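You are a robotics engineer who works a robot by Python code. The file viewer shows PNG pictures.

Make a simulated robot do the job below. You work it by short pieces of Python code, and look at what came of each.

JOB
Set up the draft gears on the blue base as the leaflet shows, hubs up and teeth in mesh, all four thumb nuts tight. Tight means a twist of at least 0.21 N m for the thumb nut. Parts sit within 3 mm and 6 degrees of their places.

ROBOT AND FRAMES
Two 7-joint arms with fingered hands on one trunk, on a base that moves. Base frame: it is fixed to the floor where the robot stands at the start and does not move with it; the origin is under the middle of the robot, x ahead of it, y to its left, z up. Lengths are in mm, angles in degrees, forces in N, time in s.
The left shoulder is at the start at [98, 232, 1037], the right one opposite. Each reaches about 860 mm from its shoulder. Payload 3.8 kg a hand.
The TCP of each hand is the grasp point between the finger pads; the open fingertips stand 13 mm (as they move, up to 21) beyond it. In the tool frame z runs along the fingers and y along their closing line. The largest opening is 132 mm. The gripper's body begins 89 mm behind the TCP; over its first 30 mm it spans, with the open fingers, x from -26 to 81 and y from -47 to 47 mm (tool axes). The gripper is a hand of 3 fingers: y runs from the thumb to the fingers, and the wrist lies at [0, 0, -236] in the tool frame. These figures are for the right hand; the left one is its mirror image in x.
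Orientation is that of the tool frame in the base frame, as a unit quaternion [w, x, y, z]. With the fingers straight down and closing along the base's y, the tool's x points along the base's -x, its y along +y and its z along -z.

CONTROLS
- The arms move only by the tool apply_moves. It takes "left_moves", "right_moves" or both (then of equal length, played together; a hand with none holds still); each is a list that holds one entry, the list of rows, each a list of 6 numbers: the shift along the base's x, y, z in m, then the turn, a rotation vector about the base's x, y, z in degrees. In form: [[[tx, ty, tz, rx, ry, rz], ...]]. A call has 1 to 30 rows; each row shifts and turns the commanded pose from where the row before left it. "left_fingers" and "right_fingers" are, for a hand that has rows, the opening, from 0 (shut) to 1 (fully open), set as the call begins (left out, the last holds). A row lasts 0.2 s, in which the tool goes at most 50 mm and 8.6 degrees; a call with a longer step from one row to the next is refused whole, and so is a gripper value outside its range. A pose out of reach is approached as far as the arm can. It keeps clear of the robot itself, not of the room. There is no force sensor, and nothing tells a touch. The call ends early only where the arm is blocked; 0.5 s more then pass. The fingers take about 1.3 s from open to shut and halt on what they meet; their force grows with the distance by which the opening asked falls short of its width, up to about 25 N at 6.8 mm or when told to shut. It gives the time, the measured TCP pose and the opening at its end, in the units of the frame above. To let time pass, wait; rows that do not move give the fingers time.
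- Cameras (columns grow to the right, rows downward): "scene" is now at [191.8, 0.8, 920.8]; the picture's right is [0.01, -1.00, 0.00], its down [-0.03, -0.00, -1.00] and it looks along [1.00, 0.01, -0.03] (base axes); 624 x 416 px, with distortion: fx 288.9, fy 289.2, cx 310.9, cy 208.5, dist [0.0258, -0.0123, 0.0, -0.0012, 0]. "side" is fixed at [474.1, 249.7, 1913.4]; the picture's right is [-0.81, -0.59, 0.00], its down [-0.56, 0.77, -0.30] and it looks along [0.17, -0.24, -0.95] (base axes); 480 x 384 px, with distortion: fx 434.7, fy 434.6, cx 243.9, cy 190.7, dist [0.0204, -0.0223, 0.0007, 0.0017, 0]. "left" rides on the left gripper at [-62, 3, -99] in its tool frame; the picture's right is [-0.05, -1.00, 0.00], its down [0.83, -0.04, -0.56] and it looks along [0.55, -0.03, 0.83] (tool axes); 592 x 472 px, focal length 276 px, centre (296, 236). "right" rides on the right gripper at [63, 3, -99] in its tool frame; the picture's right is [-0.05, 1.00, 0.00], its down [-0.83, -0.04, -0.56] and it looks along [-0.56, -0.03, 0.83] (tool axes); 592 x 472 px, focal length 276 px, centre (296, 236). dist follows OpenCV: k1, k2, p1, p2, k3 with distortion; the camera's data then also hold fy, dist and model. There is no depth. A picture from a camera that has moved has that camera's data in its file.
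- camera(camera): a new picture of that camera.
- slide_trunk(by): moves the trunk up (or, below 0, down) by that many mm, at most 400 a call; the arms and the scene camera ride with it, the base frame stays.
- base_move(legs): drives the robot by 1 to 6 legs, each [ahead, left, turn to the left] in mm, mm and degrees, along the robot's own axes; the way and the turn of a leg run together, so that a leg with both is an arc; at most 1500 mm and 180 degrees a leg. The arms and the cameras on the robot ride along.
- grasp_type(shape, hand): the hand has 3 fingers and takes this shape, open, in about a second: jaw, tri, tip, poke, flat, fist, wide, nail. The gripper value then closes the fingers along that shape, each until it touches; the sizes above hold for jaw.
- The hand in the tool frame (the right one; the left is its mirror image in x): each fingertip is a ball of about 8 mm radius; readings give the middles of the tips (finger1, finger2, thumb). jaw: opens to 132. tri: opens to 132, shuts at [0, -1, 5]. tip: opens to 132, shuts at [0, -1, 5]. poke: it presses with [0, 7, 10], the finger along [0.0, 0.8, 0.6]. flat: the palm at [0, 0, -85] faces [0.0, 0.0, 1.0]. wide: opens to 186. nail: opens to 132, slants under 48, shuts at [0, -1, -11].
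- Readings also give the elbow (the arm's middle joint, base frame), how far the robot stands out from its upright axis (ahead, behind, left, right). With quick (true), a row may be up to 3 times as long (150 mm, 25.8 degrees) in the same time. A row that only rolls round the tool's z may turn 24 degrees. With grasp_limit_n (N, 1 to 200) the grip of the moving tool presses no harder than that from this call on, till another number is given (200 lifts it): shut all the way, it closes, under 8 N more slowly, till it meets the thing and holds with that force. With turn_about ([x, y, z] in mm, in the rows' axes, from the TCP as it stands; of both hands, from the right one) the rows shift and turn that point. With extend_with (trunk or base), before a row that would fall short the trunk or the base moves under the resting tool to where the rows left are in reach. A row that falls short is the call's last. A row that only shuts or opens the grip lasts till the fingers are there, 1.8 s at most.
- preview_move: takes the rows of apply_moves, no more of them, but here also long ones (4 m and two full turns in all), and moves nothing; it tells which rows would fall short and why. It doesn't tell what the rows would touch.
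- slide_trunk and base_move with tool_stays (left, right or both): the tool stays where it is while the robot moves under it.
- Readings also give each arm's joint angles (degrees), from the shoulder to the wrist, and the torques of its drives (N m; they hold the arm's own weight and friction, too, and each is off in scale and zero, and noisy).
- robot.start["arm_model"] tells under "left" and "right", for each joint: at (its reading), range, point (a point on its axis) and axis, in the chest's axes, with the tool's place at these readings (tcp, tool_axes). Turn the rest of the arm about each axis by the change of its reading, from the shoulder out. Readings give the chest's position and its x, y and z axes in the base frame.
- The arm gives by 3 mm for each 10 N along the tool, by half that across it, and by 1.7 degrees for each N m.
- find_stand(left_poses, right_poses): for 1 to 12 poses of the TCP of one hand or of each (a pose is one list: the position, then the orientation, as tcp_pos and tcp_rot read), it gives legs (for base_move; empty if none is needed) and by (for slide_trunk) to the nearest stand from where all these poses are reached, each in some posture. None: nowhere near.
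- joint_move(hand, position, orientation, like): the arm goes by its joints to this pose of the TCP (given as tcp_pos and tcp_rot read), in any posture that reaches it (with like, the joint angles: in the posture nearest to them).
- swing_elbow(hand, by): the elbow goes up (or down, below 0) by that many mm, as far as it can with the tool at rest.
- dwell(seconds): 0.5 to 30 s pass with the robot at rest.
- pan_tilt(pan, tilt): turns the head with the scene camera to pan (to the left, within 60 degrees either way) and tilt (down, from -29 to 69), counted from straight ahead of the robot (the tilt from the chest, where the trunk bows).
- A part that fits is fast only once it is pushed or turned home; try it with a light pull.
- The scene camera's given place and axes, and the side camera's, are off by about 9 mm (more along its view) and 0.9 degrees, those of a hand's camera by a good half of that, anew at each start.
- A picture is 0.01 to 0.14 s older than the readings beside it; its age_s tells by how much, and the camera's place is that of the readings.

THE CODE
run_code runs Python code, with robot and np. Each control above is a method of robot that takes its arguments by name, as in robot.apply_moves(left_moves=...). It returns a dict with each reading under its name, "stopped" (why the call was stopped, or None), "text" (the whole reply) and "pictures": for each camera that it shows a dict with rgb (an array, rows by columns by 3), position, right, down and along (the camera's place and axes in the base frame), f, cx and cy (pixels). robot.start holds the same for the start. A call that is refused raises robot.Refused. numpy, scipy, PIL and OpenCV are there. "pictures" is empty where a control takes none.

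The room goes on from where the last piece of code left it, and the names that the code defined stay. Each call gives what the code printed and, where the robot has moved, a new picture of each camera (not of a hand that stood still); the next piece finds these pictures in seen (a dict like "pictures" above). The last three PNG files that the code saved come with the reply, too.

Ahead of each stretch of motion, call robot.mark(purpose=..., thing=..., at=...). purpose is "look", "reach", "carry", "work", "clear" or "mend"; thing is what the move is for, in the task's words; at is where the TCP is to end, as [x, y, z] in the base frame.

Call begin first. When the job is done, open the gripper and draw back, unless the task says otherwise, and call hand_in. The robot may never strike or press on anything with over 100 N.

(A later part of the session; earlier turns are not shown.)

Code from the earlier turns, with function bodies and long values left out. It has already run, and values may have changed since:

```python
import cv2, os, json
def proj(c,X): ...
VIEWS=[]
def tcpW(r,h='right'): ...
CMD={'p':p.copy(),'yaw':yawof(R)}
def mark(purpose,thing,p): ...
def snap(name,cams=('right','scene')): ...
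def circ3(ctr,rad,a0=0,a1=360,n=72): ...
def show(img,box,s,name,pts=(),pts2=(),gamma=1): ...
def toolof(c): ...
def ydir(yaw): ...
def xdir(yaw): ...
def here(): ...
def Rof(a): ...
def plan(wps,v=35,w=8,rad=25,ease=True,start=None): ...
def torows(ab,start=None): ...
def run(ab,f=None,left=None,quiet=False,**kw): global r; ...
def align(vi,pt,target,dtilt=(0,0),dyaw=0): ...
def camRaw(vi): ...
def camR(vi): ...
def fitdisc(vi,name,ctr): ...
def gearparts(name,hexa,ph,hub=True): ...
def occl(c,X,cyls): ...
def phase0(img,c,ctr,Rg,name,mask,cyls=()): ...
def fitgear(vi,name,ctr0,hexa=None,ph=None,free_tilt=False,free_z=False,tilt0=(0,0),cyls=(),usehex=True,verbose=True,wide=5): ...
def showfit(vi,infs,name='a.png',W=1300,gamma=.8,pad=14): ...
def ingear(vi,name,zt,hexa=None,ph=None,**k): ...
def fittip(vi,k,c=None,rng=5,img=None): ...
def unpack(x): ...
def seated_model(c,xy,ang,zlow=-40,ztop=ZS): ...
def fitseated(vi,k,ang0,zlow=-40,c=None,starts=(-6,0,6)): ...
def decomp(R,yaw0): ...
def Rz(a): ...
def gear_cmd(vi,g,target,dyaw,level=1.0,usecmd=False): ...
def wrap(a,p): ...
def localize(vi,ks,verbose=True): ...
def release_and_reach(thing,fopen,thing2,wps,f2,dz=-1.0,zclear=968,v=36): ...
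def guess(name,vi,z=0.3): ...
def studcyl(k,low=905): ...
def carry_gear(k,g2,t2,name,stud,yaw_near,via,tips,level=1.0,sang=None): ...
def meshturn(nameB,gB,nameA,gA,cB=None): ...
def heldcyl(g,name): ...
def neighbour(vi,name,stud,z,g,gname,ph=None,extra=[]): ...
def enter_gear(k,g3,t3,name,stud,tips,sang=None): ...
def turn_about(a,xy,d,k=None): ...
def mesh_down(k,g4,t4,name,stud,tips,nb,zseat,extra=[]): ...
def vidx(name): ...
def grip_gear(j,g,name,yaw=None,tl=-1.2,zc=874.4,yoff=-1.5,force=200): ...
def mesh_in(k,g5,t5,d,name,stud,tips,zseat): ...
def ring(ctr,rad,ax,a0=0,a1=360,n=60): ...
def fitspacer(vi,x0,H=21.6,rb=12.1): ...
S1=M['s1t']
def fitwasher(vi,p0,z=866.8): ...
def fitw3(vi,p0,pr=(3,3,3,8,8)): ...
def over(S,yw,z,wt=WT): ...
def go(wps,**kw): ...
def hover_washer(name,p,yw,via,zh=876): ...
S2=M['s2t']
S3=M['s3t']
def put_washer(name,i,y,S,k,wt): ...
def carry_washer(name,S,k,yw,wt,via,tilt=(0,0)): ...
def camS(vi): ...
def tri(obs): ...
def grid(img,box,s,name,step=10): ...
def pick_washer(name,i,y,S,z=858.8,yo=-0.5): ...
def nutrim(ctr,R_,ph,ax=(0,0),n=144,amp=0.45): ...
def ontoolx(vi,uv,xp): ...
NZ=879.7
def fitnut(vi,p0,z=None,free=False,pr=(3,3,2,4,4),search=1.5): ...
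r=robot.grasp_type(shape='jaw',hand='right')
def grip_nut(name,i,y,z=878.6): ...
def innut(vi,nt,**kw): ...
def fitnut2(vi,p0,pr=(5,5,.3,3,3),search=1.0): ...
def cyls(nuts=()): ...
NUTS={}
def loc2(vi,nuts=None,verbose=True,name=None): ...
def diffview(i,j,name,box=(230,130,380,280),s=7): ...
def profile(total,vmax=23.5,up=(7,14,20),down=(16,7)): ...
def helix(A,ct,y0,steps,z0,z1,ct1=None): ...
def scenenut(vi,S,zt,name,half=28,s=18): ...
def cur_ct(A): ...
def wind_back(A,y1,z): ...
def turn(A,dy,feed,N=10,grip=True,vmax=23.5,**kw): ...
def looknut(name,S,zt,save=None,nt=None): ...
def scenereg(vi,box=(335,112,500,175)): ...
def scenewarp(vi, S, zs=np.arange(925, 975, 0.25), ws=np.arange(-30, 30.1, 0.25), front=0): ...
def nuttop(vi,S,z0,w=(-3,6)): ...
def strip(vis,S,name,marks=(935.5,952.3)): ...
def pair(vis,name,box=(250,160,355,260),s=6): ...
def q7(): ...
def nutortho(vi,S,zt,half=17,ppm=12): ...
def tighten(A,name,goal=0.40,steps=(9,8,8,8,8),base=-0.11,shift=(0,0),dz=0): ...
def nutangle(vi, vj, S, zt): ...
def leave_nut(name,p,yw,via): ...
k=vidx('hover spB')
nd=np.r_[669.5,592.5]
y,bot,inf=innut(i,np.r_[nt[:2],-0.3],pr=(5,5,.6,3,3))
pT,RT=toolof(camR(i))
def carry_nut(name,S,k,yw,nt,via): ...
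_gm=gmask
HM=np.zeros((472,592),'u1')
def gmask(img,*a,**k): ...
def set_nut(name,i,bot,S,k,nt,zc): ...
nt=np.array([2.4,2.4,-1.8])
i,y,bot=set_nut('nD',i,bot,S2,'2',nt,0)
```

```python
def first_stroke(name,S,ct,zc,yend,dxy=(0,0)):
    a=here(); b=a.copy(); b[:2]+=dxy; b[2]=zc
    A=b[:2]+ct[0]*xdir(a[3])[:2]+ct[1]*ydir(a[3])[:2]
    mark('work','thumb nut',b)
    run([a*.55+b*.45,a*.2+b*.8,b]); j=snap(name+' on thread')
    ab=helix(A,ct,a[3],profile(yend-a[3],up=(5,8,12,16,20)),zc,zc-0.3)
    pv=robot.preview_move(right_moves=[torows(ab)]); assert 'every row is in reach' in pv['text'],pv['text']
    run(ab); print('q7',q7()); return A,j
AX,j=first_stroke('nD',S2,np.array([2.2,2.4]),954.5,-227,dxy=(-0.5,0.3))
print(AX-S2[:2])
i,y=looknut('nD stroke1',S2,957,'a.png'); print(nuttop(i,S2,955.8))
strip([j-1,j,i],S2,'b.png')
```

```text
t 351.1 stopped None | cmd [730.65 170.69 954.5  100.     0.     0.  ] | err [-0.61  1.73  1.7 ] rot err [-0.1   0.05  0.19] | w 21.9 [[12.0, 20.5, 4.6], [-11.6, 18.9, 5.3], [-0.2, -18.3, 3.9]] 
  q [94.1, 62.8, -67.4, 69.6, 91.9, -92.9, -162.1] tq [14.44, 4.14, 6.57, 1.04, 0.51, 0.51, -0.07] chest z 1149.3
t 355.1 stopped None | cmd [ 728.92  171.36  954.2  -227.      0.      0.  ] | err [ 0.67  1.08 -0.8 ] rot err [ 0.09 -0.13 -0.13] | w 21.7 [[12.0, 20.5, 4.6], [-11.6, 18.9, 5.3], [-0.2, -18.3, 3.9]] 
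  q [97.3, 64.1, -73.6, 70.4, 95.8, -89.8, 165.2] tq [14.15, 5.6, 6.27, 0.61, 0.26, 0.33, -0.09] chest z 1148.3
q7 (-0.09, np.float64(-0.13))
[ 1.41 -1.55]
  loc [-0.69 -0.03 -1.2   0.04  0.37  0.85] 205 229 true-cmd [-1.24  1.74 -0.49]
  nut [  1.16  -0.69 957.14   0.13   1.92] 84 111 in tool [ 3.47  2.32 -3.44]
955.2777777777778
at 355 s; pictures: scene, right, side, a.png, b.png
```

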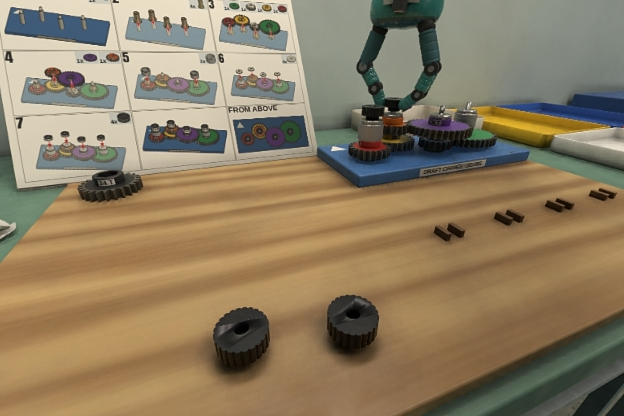

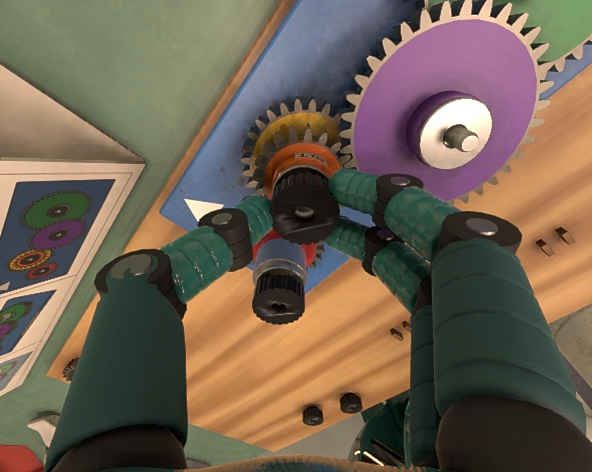

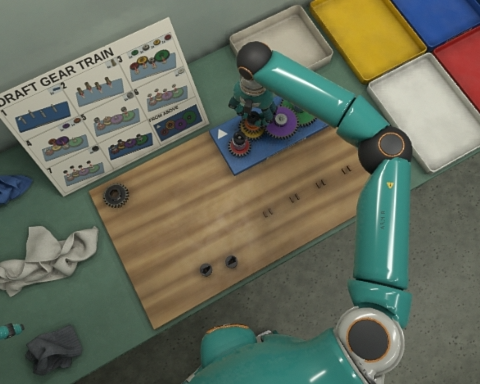

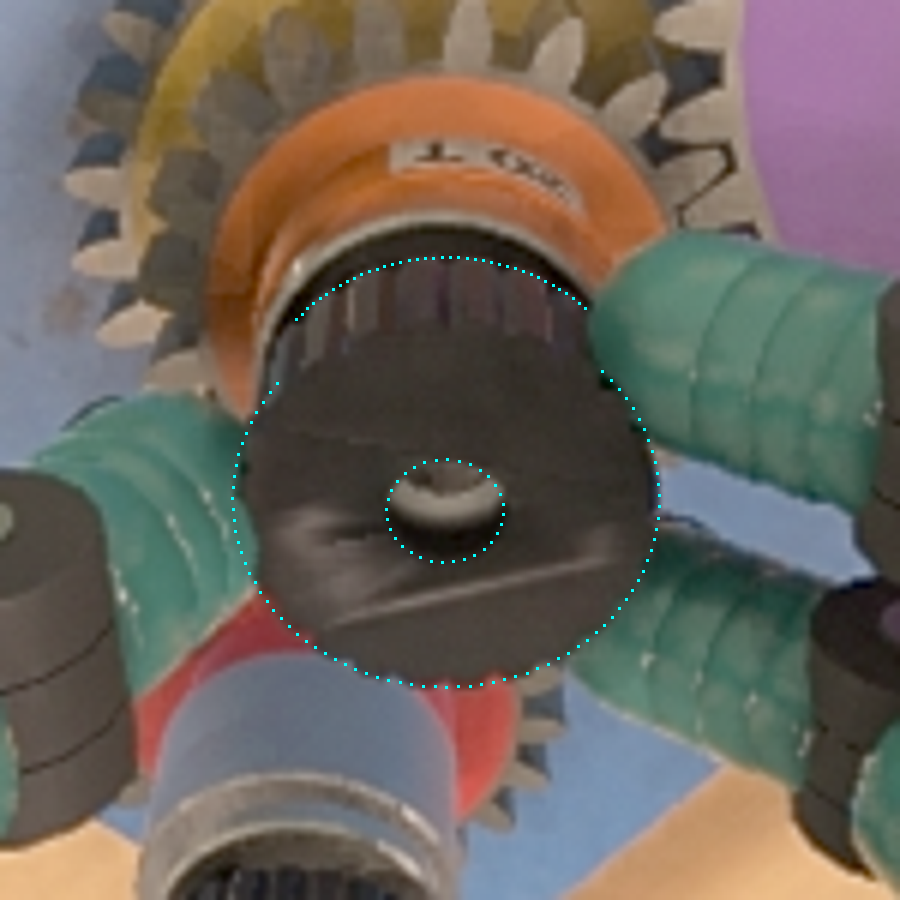

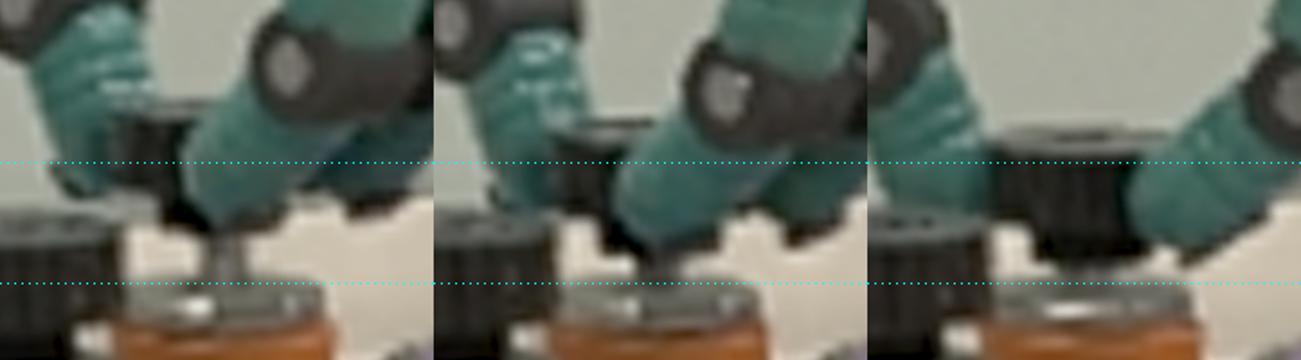

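```python
def rundown(name,S,A,y0,y1,zs):
    vis=[]
    for n,z in enumerate(zs):
        wind_back(A,y0,z); vis.append(snap('%s back%d'%(name,n+1)))
        turn(A,y1-y0,1.25)
        i,y=looknut('%s stroke%d'%(name,n+2),S,z+0.5); vis.append(i)
        print('  top',round(nuttop(i,S,954.3-1.1*n),2),'q7',q7())
        if q7()[0]>0.02: break
    return vis
vis=rundown('nD',S2,AX,102,-227,(956.2,955.1,954.0))
pair(vis[-4:],'b.png',s=5); strip(vis[1::2],S2,'a.png')
```

```text
t 359.9 stopped None | cmd [729.56 168.71 956.2  102.     0.     0.  ] | err [-0.15  1.76 -0.9 ] rot err [-0.    0.26  0.39] | w 35.5 [[12.4, 25.5, 4.1], [-12.2, 25.2, 5.1], [0.5, -26.4, 3.7]] 
  q [94.8, 63.6, -67.3, 70.3, 92.5, -93.3, -164.3] tq [15.7, 6.22, 6.98, 0.07, 0.01, -0.01, -0.14] chest z 1145.2
t 365.1 stopped None | cmd [ 729.12  169.08  954.95 -227.      0.      0.  ] | err [ 0.9   2.89 -1.25] rot err [ 0.11 -0.02  0.03] | w 22.1 [[11.7, 20.1, 5.3], [-12.5, 18.2, 5.5], [0.0, -18.8, 3.7]] 
  q [97.6, 64.3, -74.0, 70.4, 96.1, -89.8, 164.8] tq [16.52, 6.83, 7.17, -0.98, -0.52, 0.33, -0.15] chest z 1147.4
  loc [-1.46  0.27 -1.78 -0.2   0.05  0.11] 209 231 true-cmd [-1.8   3.21 -2.18]
  nut [  1.21  -0.92 956.36  -0.3    1.74] 72 107 in tool [ 3.37  1.61 -3.59]
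  top 954.32 q7 (-0.15, np.float64(0.03))
t 369.9 stopped None | cmd [729.56 168.71 955.1  102.     0.     0.  ] | err [ 0.63  2.46 -0.1 ] rot err [0.26 0.   0.48] | w 34.0 [[11.8, 26.1, 5.2], [-12.1, 25.3, 4.5], [0.3, -26.8, 4.7]] 
  q [93.7, 63.1, -66.8, 69.9, 92.0, -92.9, -164.6] tq [15.71, 7.23, 7.08, 0.54, 0.04, 0.16, -0.09] chest z 1149.5
t 375.1 stopped None | cmd [ 729.12  169.08  953.85 -227.      0.      0.  ] | err [ 0.05  2.6  -0.05] rot err [0.25 0.07 0.28] | w 20.7 [[12.2, 18.8, 5.4], [-12.4, 17.7, 5.4], [-0.2, -20.3, 3.8]] 
  q [97.6, 64.4, -73.4, 70.5, 96.0, -90.0, 164.7] tq [14.42, 6.43, 6.27, 0.09, -0.03, 0.28, -0.08] chest z 1146.4
  loc [-1.17  1.43 -1.89 -0.06  0.3   0.06] 199 220 true-cmd [-1.54  2.69 -1.62]
  nut [  1.23  -0.9  955.03   0.14   2.56] 84 110 in tool [ 2.78  1.42 -2.82]
  top 953.17 q7 (-0.08, np.float64(0.28))
t 380.2 stopped None | cmd [729.56 168.71 954.   102.     0.     0.  ] | err [-0.16  3.19 -1.4 ] rot err [0.15 0.05 0.14] | w 34.2 [[11.9, 26.4, 4.0], [-11.8, 26.0, 4.5], [0.2, -26.3, 4.3]] 
  q [94.0, 63.1, -68.1, 69.7, 92.5, -92.3, -164.3] tq [16.52, 7.16, 7.15, 0.47, 0.05, 0.03, -0.09] chest z 1150.1
t 385.2 stopped None | cmd [ 729.12  169.08  952.75 -227.      0.      0.  ] | err [ 0.17  2.1  -1.15] rot err [ 0.23 -0.04 -0.13] | w 22.1 [[11.8, 19.6, 4.5], [-11.7, 19.2, 5.5], [0.7, -19.1, 4.0]] 
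  q [97.0, 64.4, -72.8, 70.8, 95.5, -90.0, 165.3] tq [14.2, 6.1, 6.18, 0.71, 0.42, -0.34, -0.09] chest z 1147.2
  loc [-0.09  1.28 -2.29 -0.01  0.3   0.84] 200 222 true-cmd [-1.33  3.26 -2.55]
  nut [  1.01  -0.56 953.73  -0.58   0.88] 74 114 in tool [ 2.65  1.91 -3.54]
  top 952.14 q7 (-0.09, np.float64(-0.13))
at 385 s; pictures: scene, right, side, b.png, a.png
```

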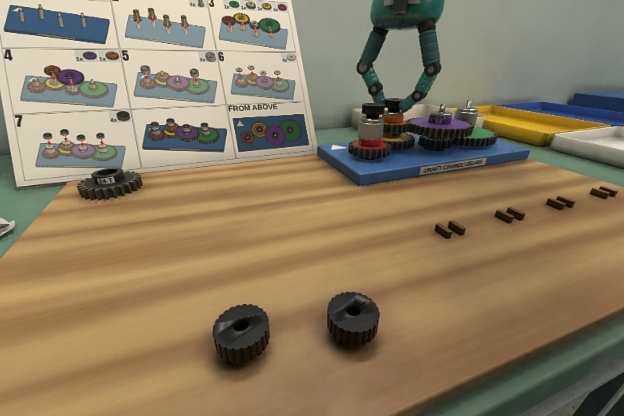

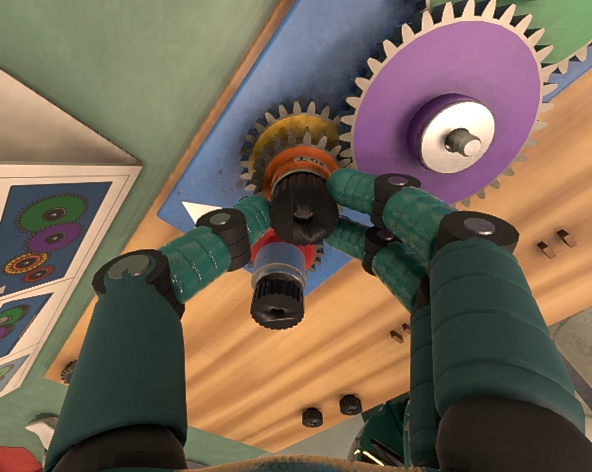

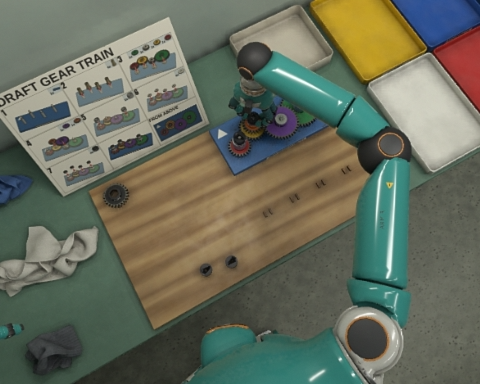

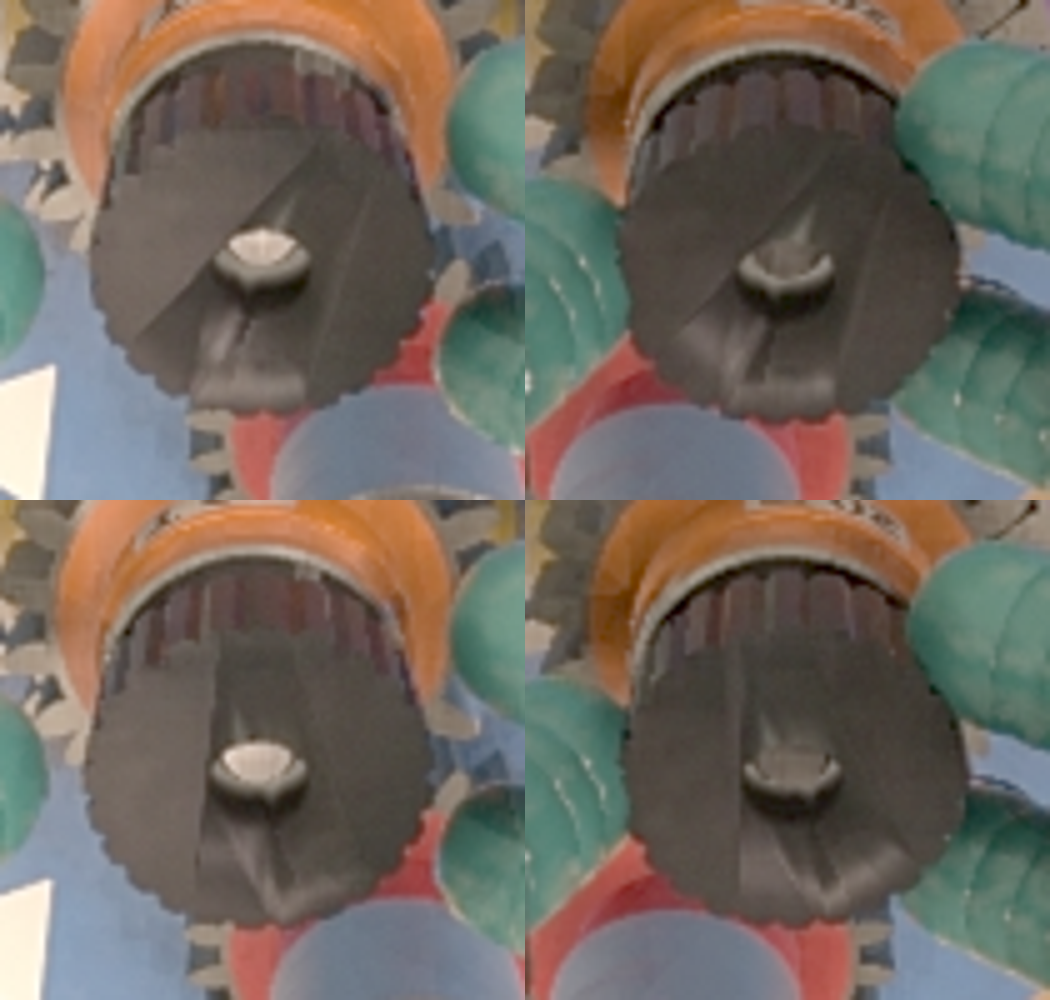

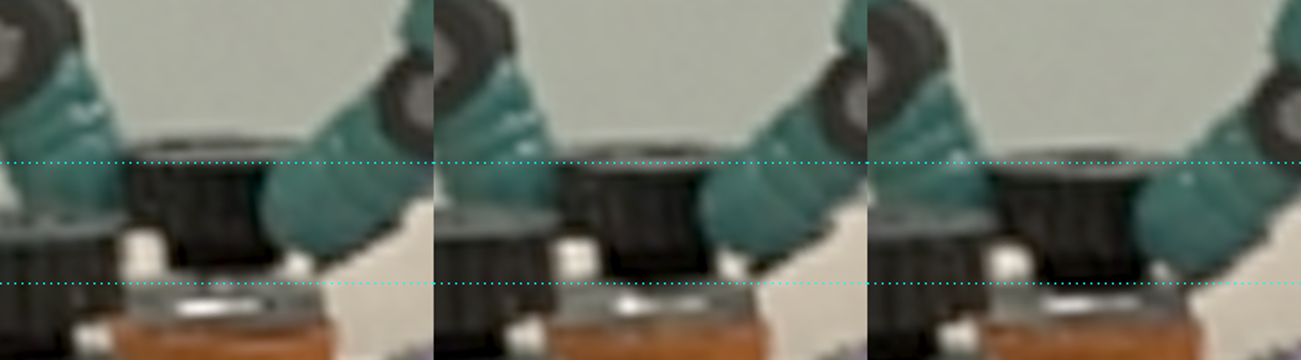

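```python
def finish(name,S,A,y0,z,first=90,goal=0.30,base=-0.10):
    wind_back(A,y0,z); vis=[snap(name+' back last')]
    a=here(); ab=np.vstack([[a,a,a],helix(A,cur_ct(A),a[3],profile(-first),a[2],a[2]-first/360*1.25)])
    mark('work','thumb nut',ab[-1]); run(ab,f=0,grasp_limit_n=200,quiet=True); vis.append(snap(name+' last')); hist=[]
    while True:
        T=q7()[0]-base; hist.append(T); print('  yaw',CMD['yaw'],'q7',q7(),'T %.2f'%T,'err',np.round(tcpW(r)[0]-CMD['p'],1),'w',r['right_width'],r['right_joint torques'][4:6])
        if T>=goal or (max(hist)>0.2 and T<max(hist)-0.02) or r['right_joint angles'][6]>150: break
        d=30 if T<0.08 else (15 if T<0.17 else 9); n=int(np.ceil(d/10))
        a=here(); run(helix(A,cur_ct(A),a[3],np.full(n,-d/n),a[2],a[2]-d/360*1.25),quiet=True); vis.append(snap(name+' last'))
    return vis
AX=AX+[0.4,-0.9]
vis=finish('nD',S2,AX,102,953.6)
pair(vis[-4:],'b.png',s=5)
```

```text
t 390.1 stopped None | cmd [729.96 167.81 953.6  102.     0.     0.  ] | err [ 0.1   1.53 -2.9 ] rot err [ 0.1  -0.05  0.48] | w 36.7 [[11.5, 25.0, 5.3], [-12.1, 25.1, 4.9], [-0.4, -26.8, 3.7]] 
  q [94.1, 63.3, -68.2, 69.9, 92.6, -92.0, -164.5] tq [15.88, 6.77, 7.09, 0.52, 0.0, 0.16, -0.07] chest z 1148.7
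  yaw 11.999999999999957 q7 (-0.06, np.float64(0.2)) T 0.04 err [-0.5  3.1 -2.2] w 22.4 [-0.44, 0.61]
  yaw -18.000000000000043 q7 (-0.08, np.float64(-0.03)) T 0.02 err [-0.5  3.5 -2.3] w 22.3 [-0.32, 1.09]
  yaw -48.00000000000004 q7 (-0.06, np.float64(0.29)) T 0.04 err [-0.6  1.9 -1.8] w 22.3 [-0.47, 0.58]
  yaw -78.00000000000004 q7 (0.08, np.float64(0.23)) T 0.18 err [ 0.3  3.3 -2. ] w 22.2 [-0.44, 0.66]
  yaw -87.00000000000004 q7 (0.15, np.float64(0.7)) T 0.25 err [ 0.4  3.4 -1.9] w 22.2 [-0.39, 0.54]
  yaw -96.00000000000004 q7 (0.22, np.float64(0.63)) T 0.32 err [ 0.6  2.5 -1.8] w 21.5 [-0.46, 0.68]
at 397 s; pictures: scene, right, side, b.png
```

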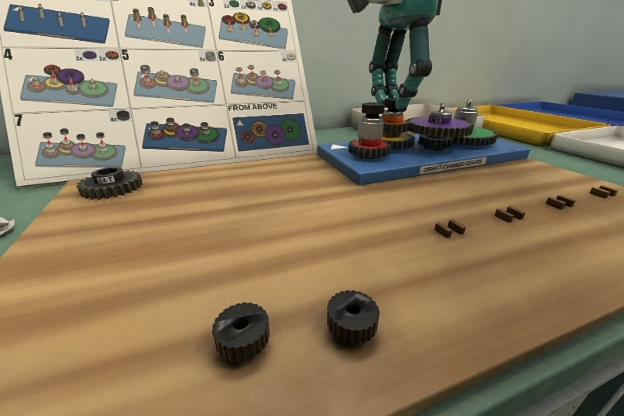

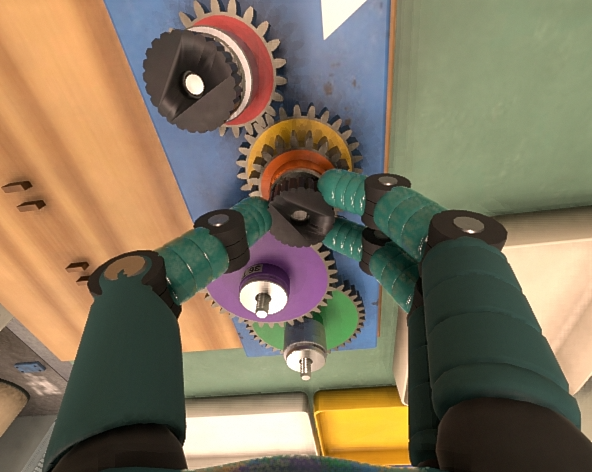

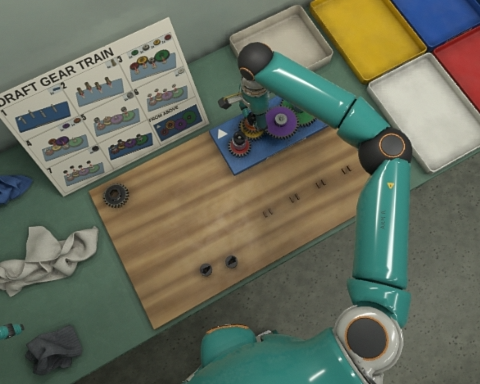

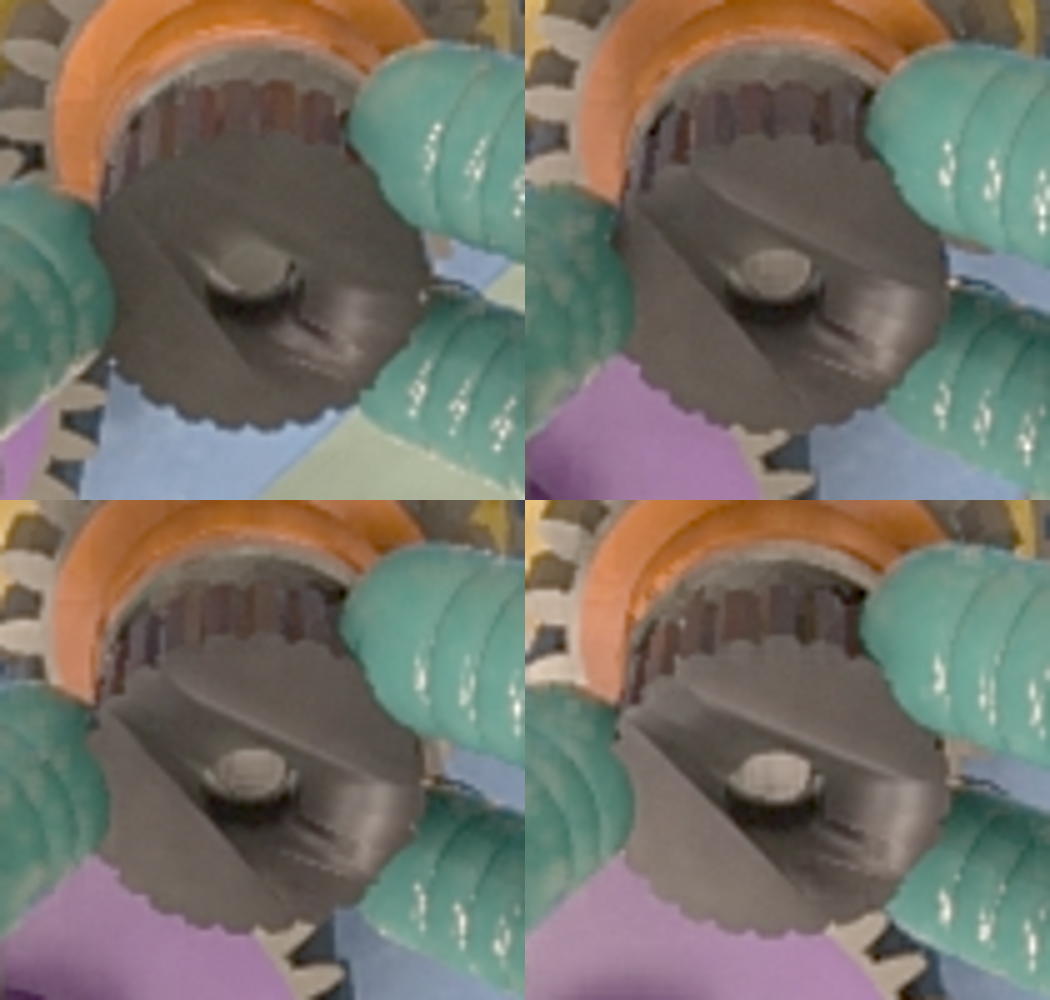

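```python
def step(A,d,name):
    a=here(); n=2; run(helix(A,cur_ct(A),a[3],np.full(n,-d/n),a[2],a[2]),quiet=True); v=snap(name)
    print('  yaw',round(CMD['yaw']),'q7',q7(),'err',np.round(tcpW(r)[0]-CMD['p'],1),'w',r['right_width'],r['right_joint torques'][4:6]); return v
vis.append(step(AX,8,'nD last'))
for v in vis[-4:]: print(round(VIEWS[v][4]),nutangle(vis[-4],v,S2,953))
pair(vis[-2:],'b.png',s=5)
```

```text
yaw -104 q7 (0.31, np.float64(0.74)) err [ 0.8  2.8 -1.6] w 21.5 [-0.64, 0.24]
-78 (np.float64(0.0), np.float32(1.0))
-87 (np.float64(-7.0), np.float32(0.8656577))
-96 (np.float64(-13.0), np.float32(0.76006395))
-104 (np.float64(-17.5), np.float32(0.65740144))
at 397 s; pictures: scene, right, side, b.png
```

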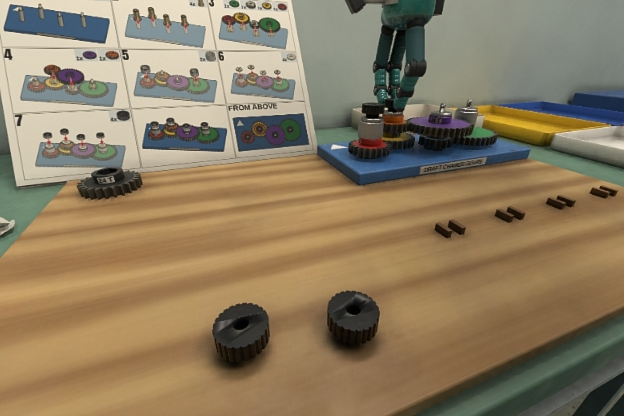

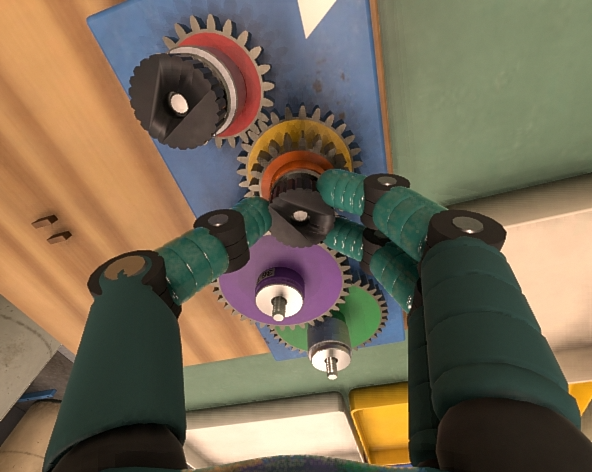

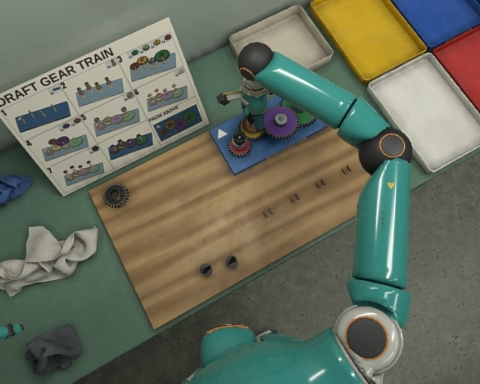

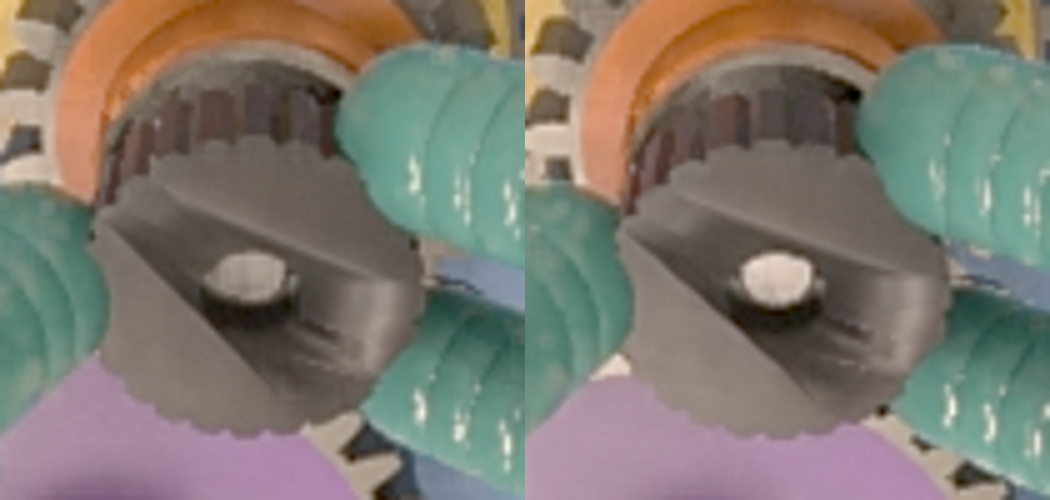

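```python
NUTS['2']=(S2[:2],953)
i,y=leave_nut('nD',np.r_[464.0,443.5],22,[np.r_[520,385,975,-15,0,0]])
```

```text
t 402.8 stopped None | cmd [464.56 442.11 903.    22.     0.     0.  ] | err [-0.75  2.89 -2.4 ] rot err [-0.31 -0.14  0.09] | w 38.0 [[11.6, 25.6, 4.7], [-11.4, 25.7, 5.0], [-1.0, -28.2, 4.8]] 
  q [96.5, 44.2, -73.3, 126.7, 86.8, -89.2, -9.0] tq [13.03, 4.12, 6.8, 1.0, 0.09, 0.12, -0.11] chest z 1147.3
[465.23 443.83 879.7    0.    -0.  ] 71 125 in tool [-0.85 -1.85 22.95] [463.7  445.34 902.65]
at 403 s; pictures: scene, right, side, a.png
```

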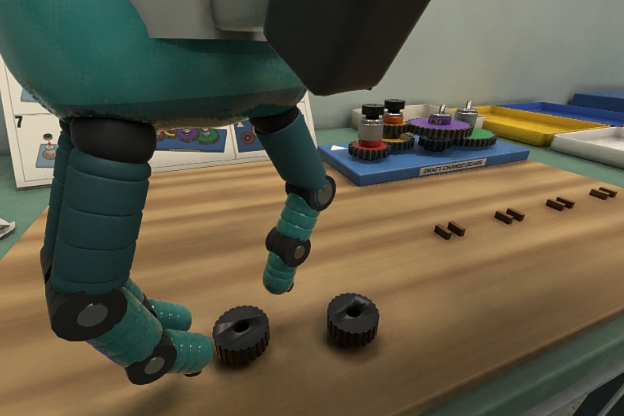

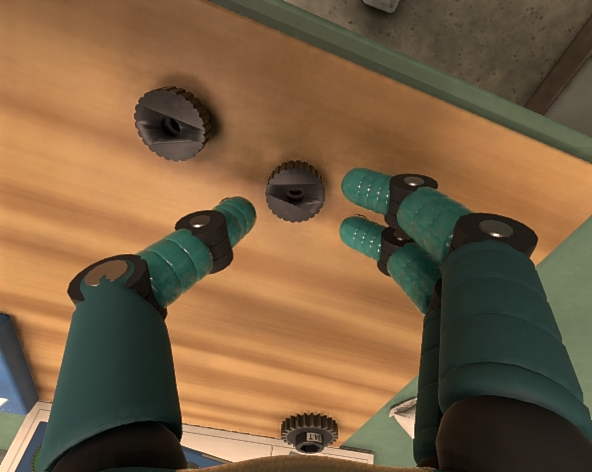

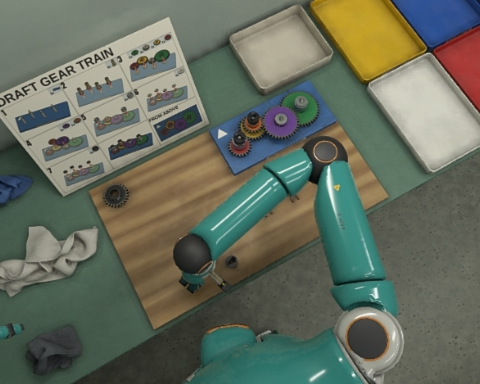

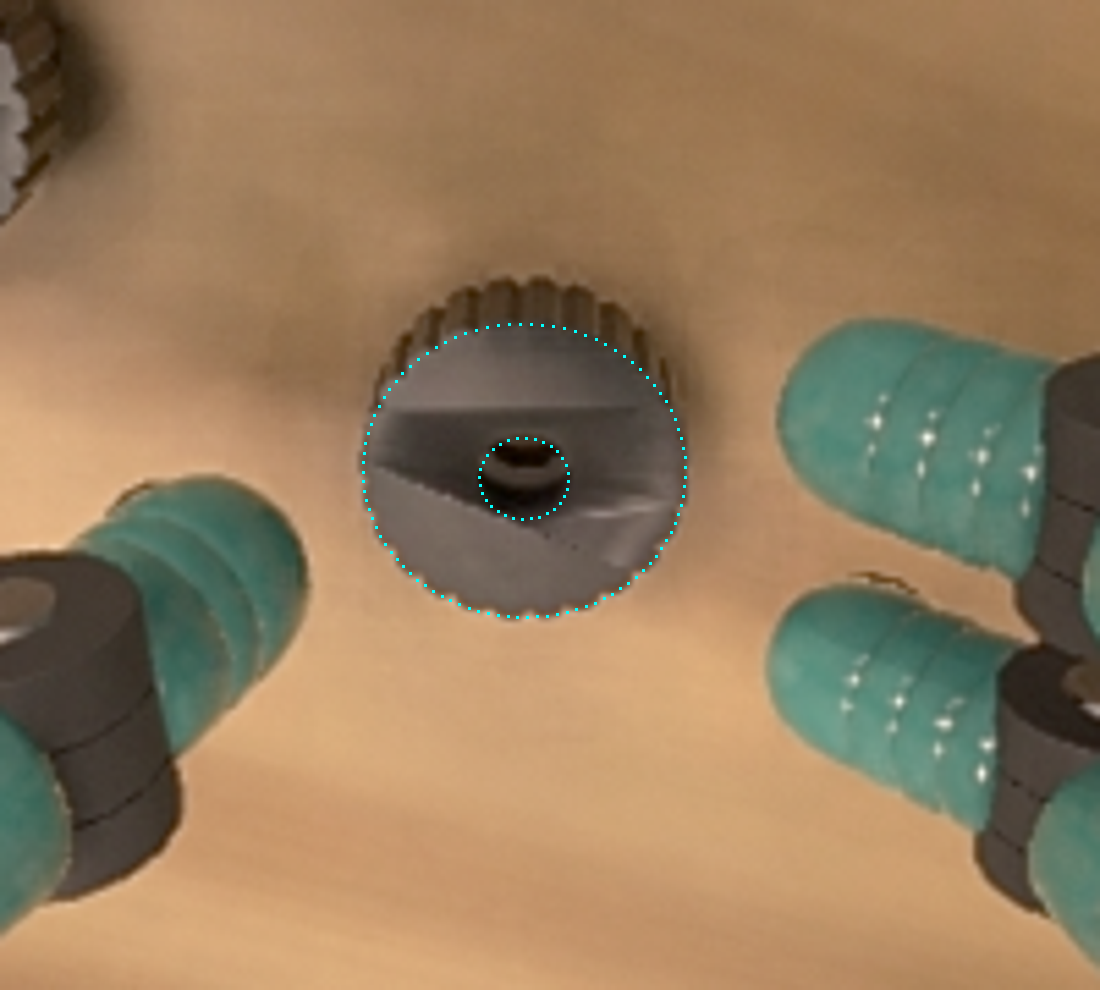

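```python
y2,bot,inf=innut(i,RT.T@(y[:3]-pT) if False else toolof(camR(i))[1].T@(y[:3]-toolof(camR(i))[0]),pr=(5,5,3,.3,.3))
dz=y2[2]-NZ; print('dz',dz)
dz=float(np.clip(0.5*dz+0.7,0,2)); yy=y.copy(); yy[:2]+=0.48*dz*xdir(22)[:2]+0.3*ydir(22)[:2]
i,nt=grip_nut('nC',i,yy,z=879.0+dz)
y,bot,inf=innut(i,np.r_[nt[:2],-0.5],pr=(5,5,.6,3,3)); pT,RT=toolof(camR(i)); nt=RT.T@(y[:3]-pT)
assert 19<r['right_width']<25 and np.abs(y[3:5]).max()<3.5
i,y,bot=carry_nut('nC',S3,'3',97,nt,[np.r_[480,420,950,29,0,0],np.r_[600,230,992,62,0,0]])
```

```text
nut [463.75 443.36 882.32  -0.28   0.11] bottom [463.72 443.28 865.52] 117 149 in tool [ 0.69 -1.74 20.33] [ 0.74 -1.72 37.13]
dz 2.621699372010198
t 405.9 stopped None | cmd [465.64 439.13 881.    22.     0.     0.  ] | err [-1.    2.94 -1.3 ] rot err [-0.31 -0.14 -0.02] | w 22.5 [[11.6, 17.9, 5.0], [-12.6, 18.1, 6.6], [-0.2, -20.8, 4.0]] 
  q [94.3, 44.2, -75.1, 126.4, 83.5, -88.0, -9.5] tq [13.18, 4.26, 6.64, 1.06, 0.11, 0.03, -0.14] chest z 1147.3
[464.64 442.   881.23   0.17   1.43] 61 83 in tool [ 0.89  0.38 -0.23] [465.61 441.98 881.01]
nut [464.25 441.89 881.82  -0.02   1.72] bottom [463.74 441.88 865.03] 89 114 in tool [ 1.29  0.42 -0.81] [ 1.75  0.69 15.98]
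t 410.0 stopped None | cmd [697. 108. 967.  97.   0.   0.] | err [-0.79  3.08  0.6 ] rot err [-0.05  0.16  0.32] | w 22.4 [[11.6, 17.9, 5.0], [-11.8, 18.3, 5.5], [-0.4, -19.9, 3.9]] 
  q [88.9, 72.8, -61.9, 76.5, 92.7, -94.8, -162.7] tq [14.11, 7.79, 7.44, 0.2, -0.01, 0.14, -0.09] chest z 1149.3
  loc [-2.87 -0.06 -0.08  0.02 -0.54 -0.09] 179 213 true-cmd [-2.34  3.42  0.03]
nut [694.19 110.17 967.87  -1.5   -0.09] bottom [694.22 109.73 951.07] 69 112 in tool [ 1.19  0.62 -0.84] [ 1.62  0.72 15.95]
[-2.86  2.86]
at 410 s; pictures: scene, right, side, b.png, a.png
```

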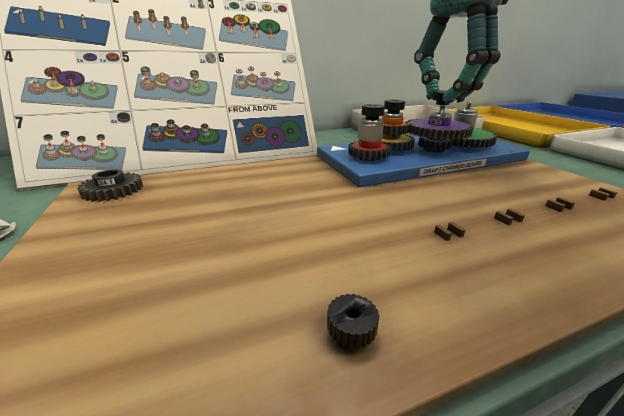

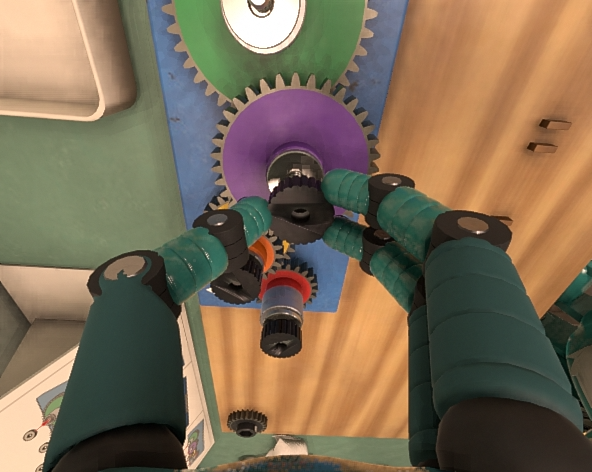

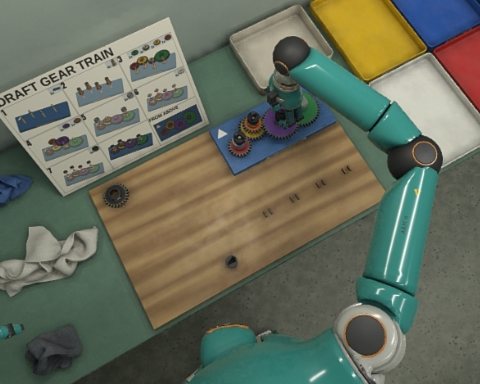

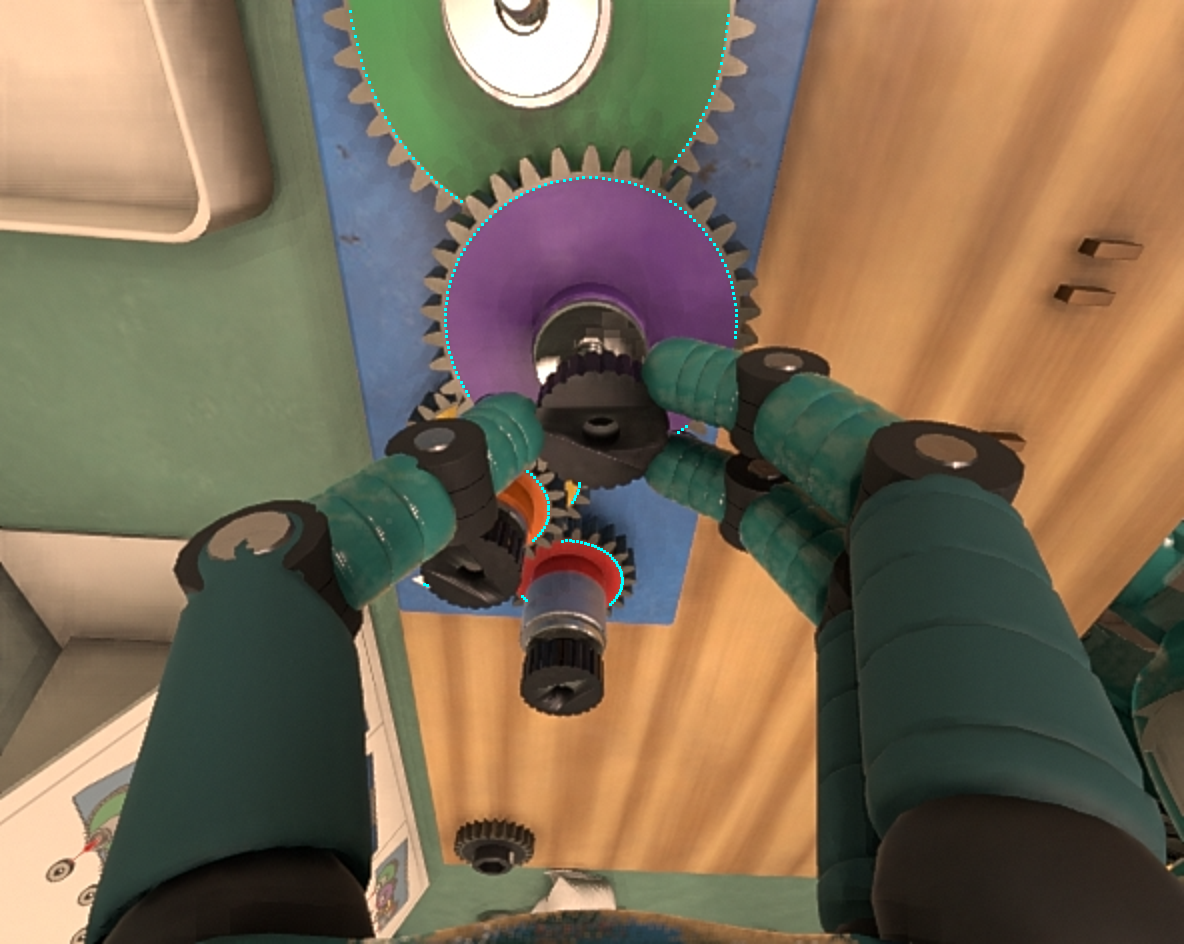

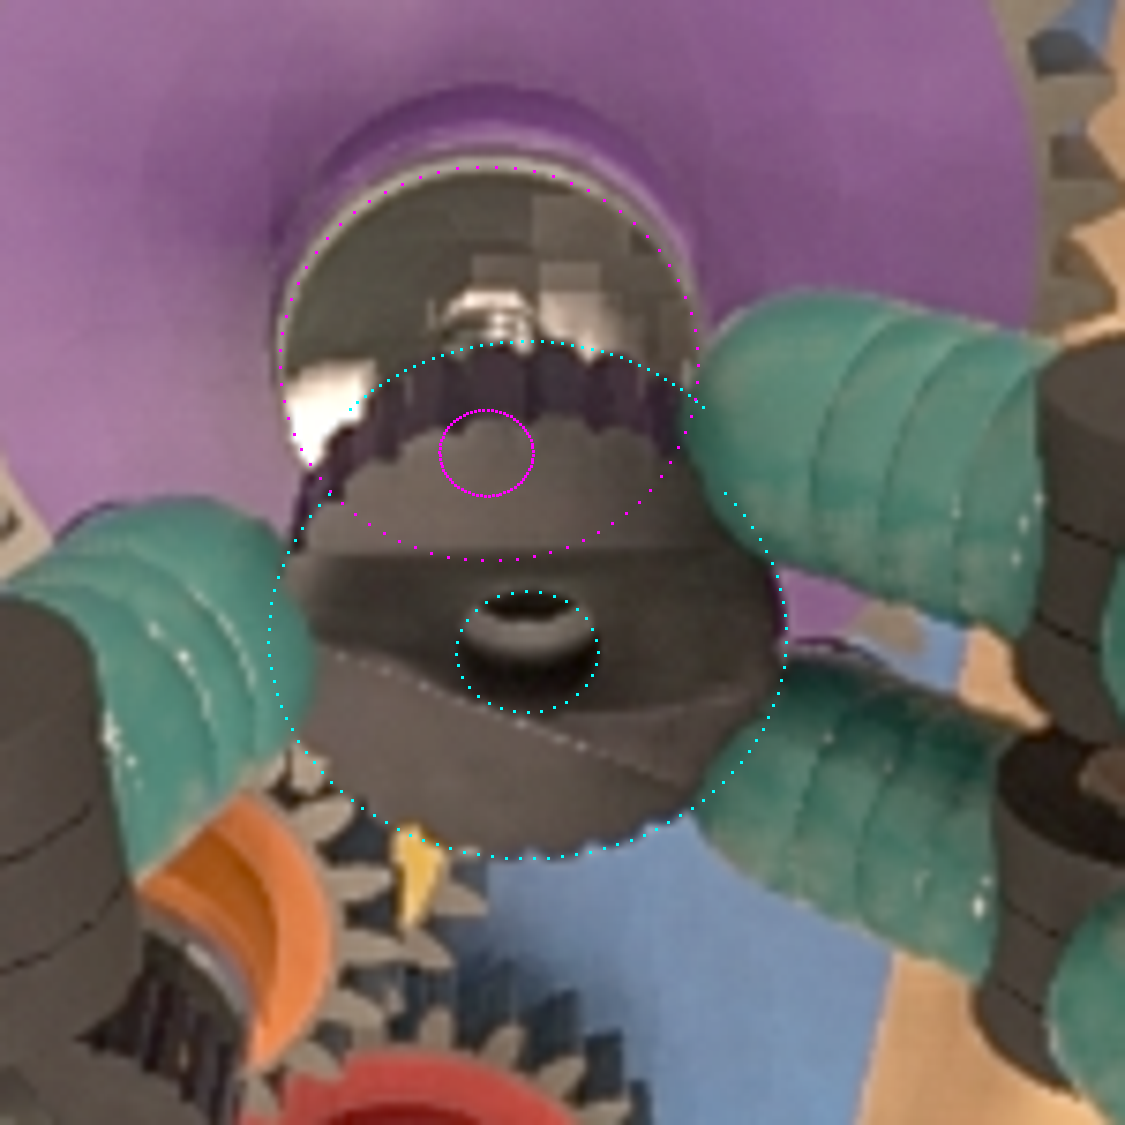

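```python
nt=np.array([1.2,0.6,-0.7]); bot=toolof(camR(i))[0]+toolof(camR(i))[1]@np.array([1.3,0.7,16.1])
i,y,bot=set_nut('nC',i,bot,S3,'3',nt,0)
strip([i-1,i],S3,'b.png')
```

```text
t 411.2 stopped None | cmd [699.88 104.82 961.3   97.     0.     0.  ] | err [ 0.09  2.51 -0.6 ] rot err [0.   0.   0.16] | w 22.4 [[11.6, 17.9, 5.0], [-11.8, 18.3, 5.5], [-0.4, -19.9, 3.9]] 
  q [88.3, 72.4, -61.9, 75.3, 92.2, -94.1, -163.6] tq [14.37, 7.36, 7.18, 0.68, 0.02, 0.1, -0.1] chest z 1149.2
  loc [-1.77  0.05 -0.49  0.04 -0.24 -0.04] 183 219 true-cmd [-1.73  2.18 -0.66]
nut [697.76 105.68 961.87  -3.12   0.31] bottom [697.67 104.76 945.1 ] 65 103 in tool [ 1.27  0.54 -1.23] [ 2.15  0.77 15.55]
off [ 0.59 -2.11]
at 411 s; pictures: scene, right, side, a.png, b.png
```

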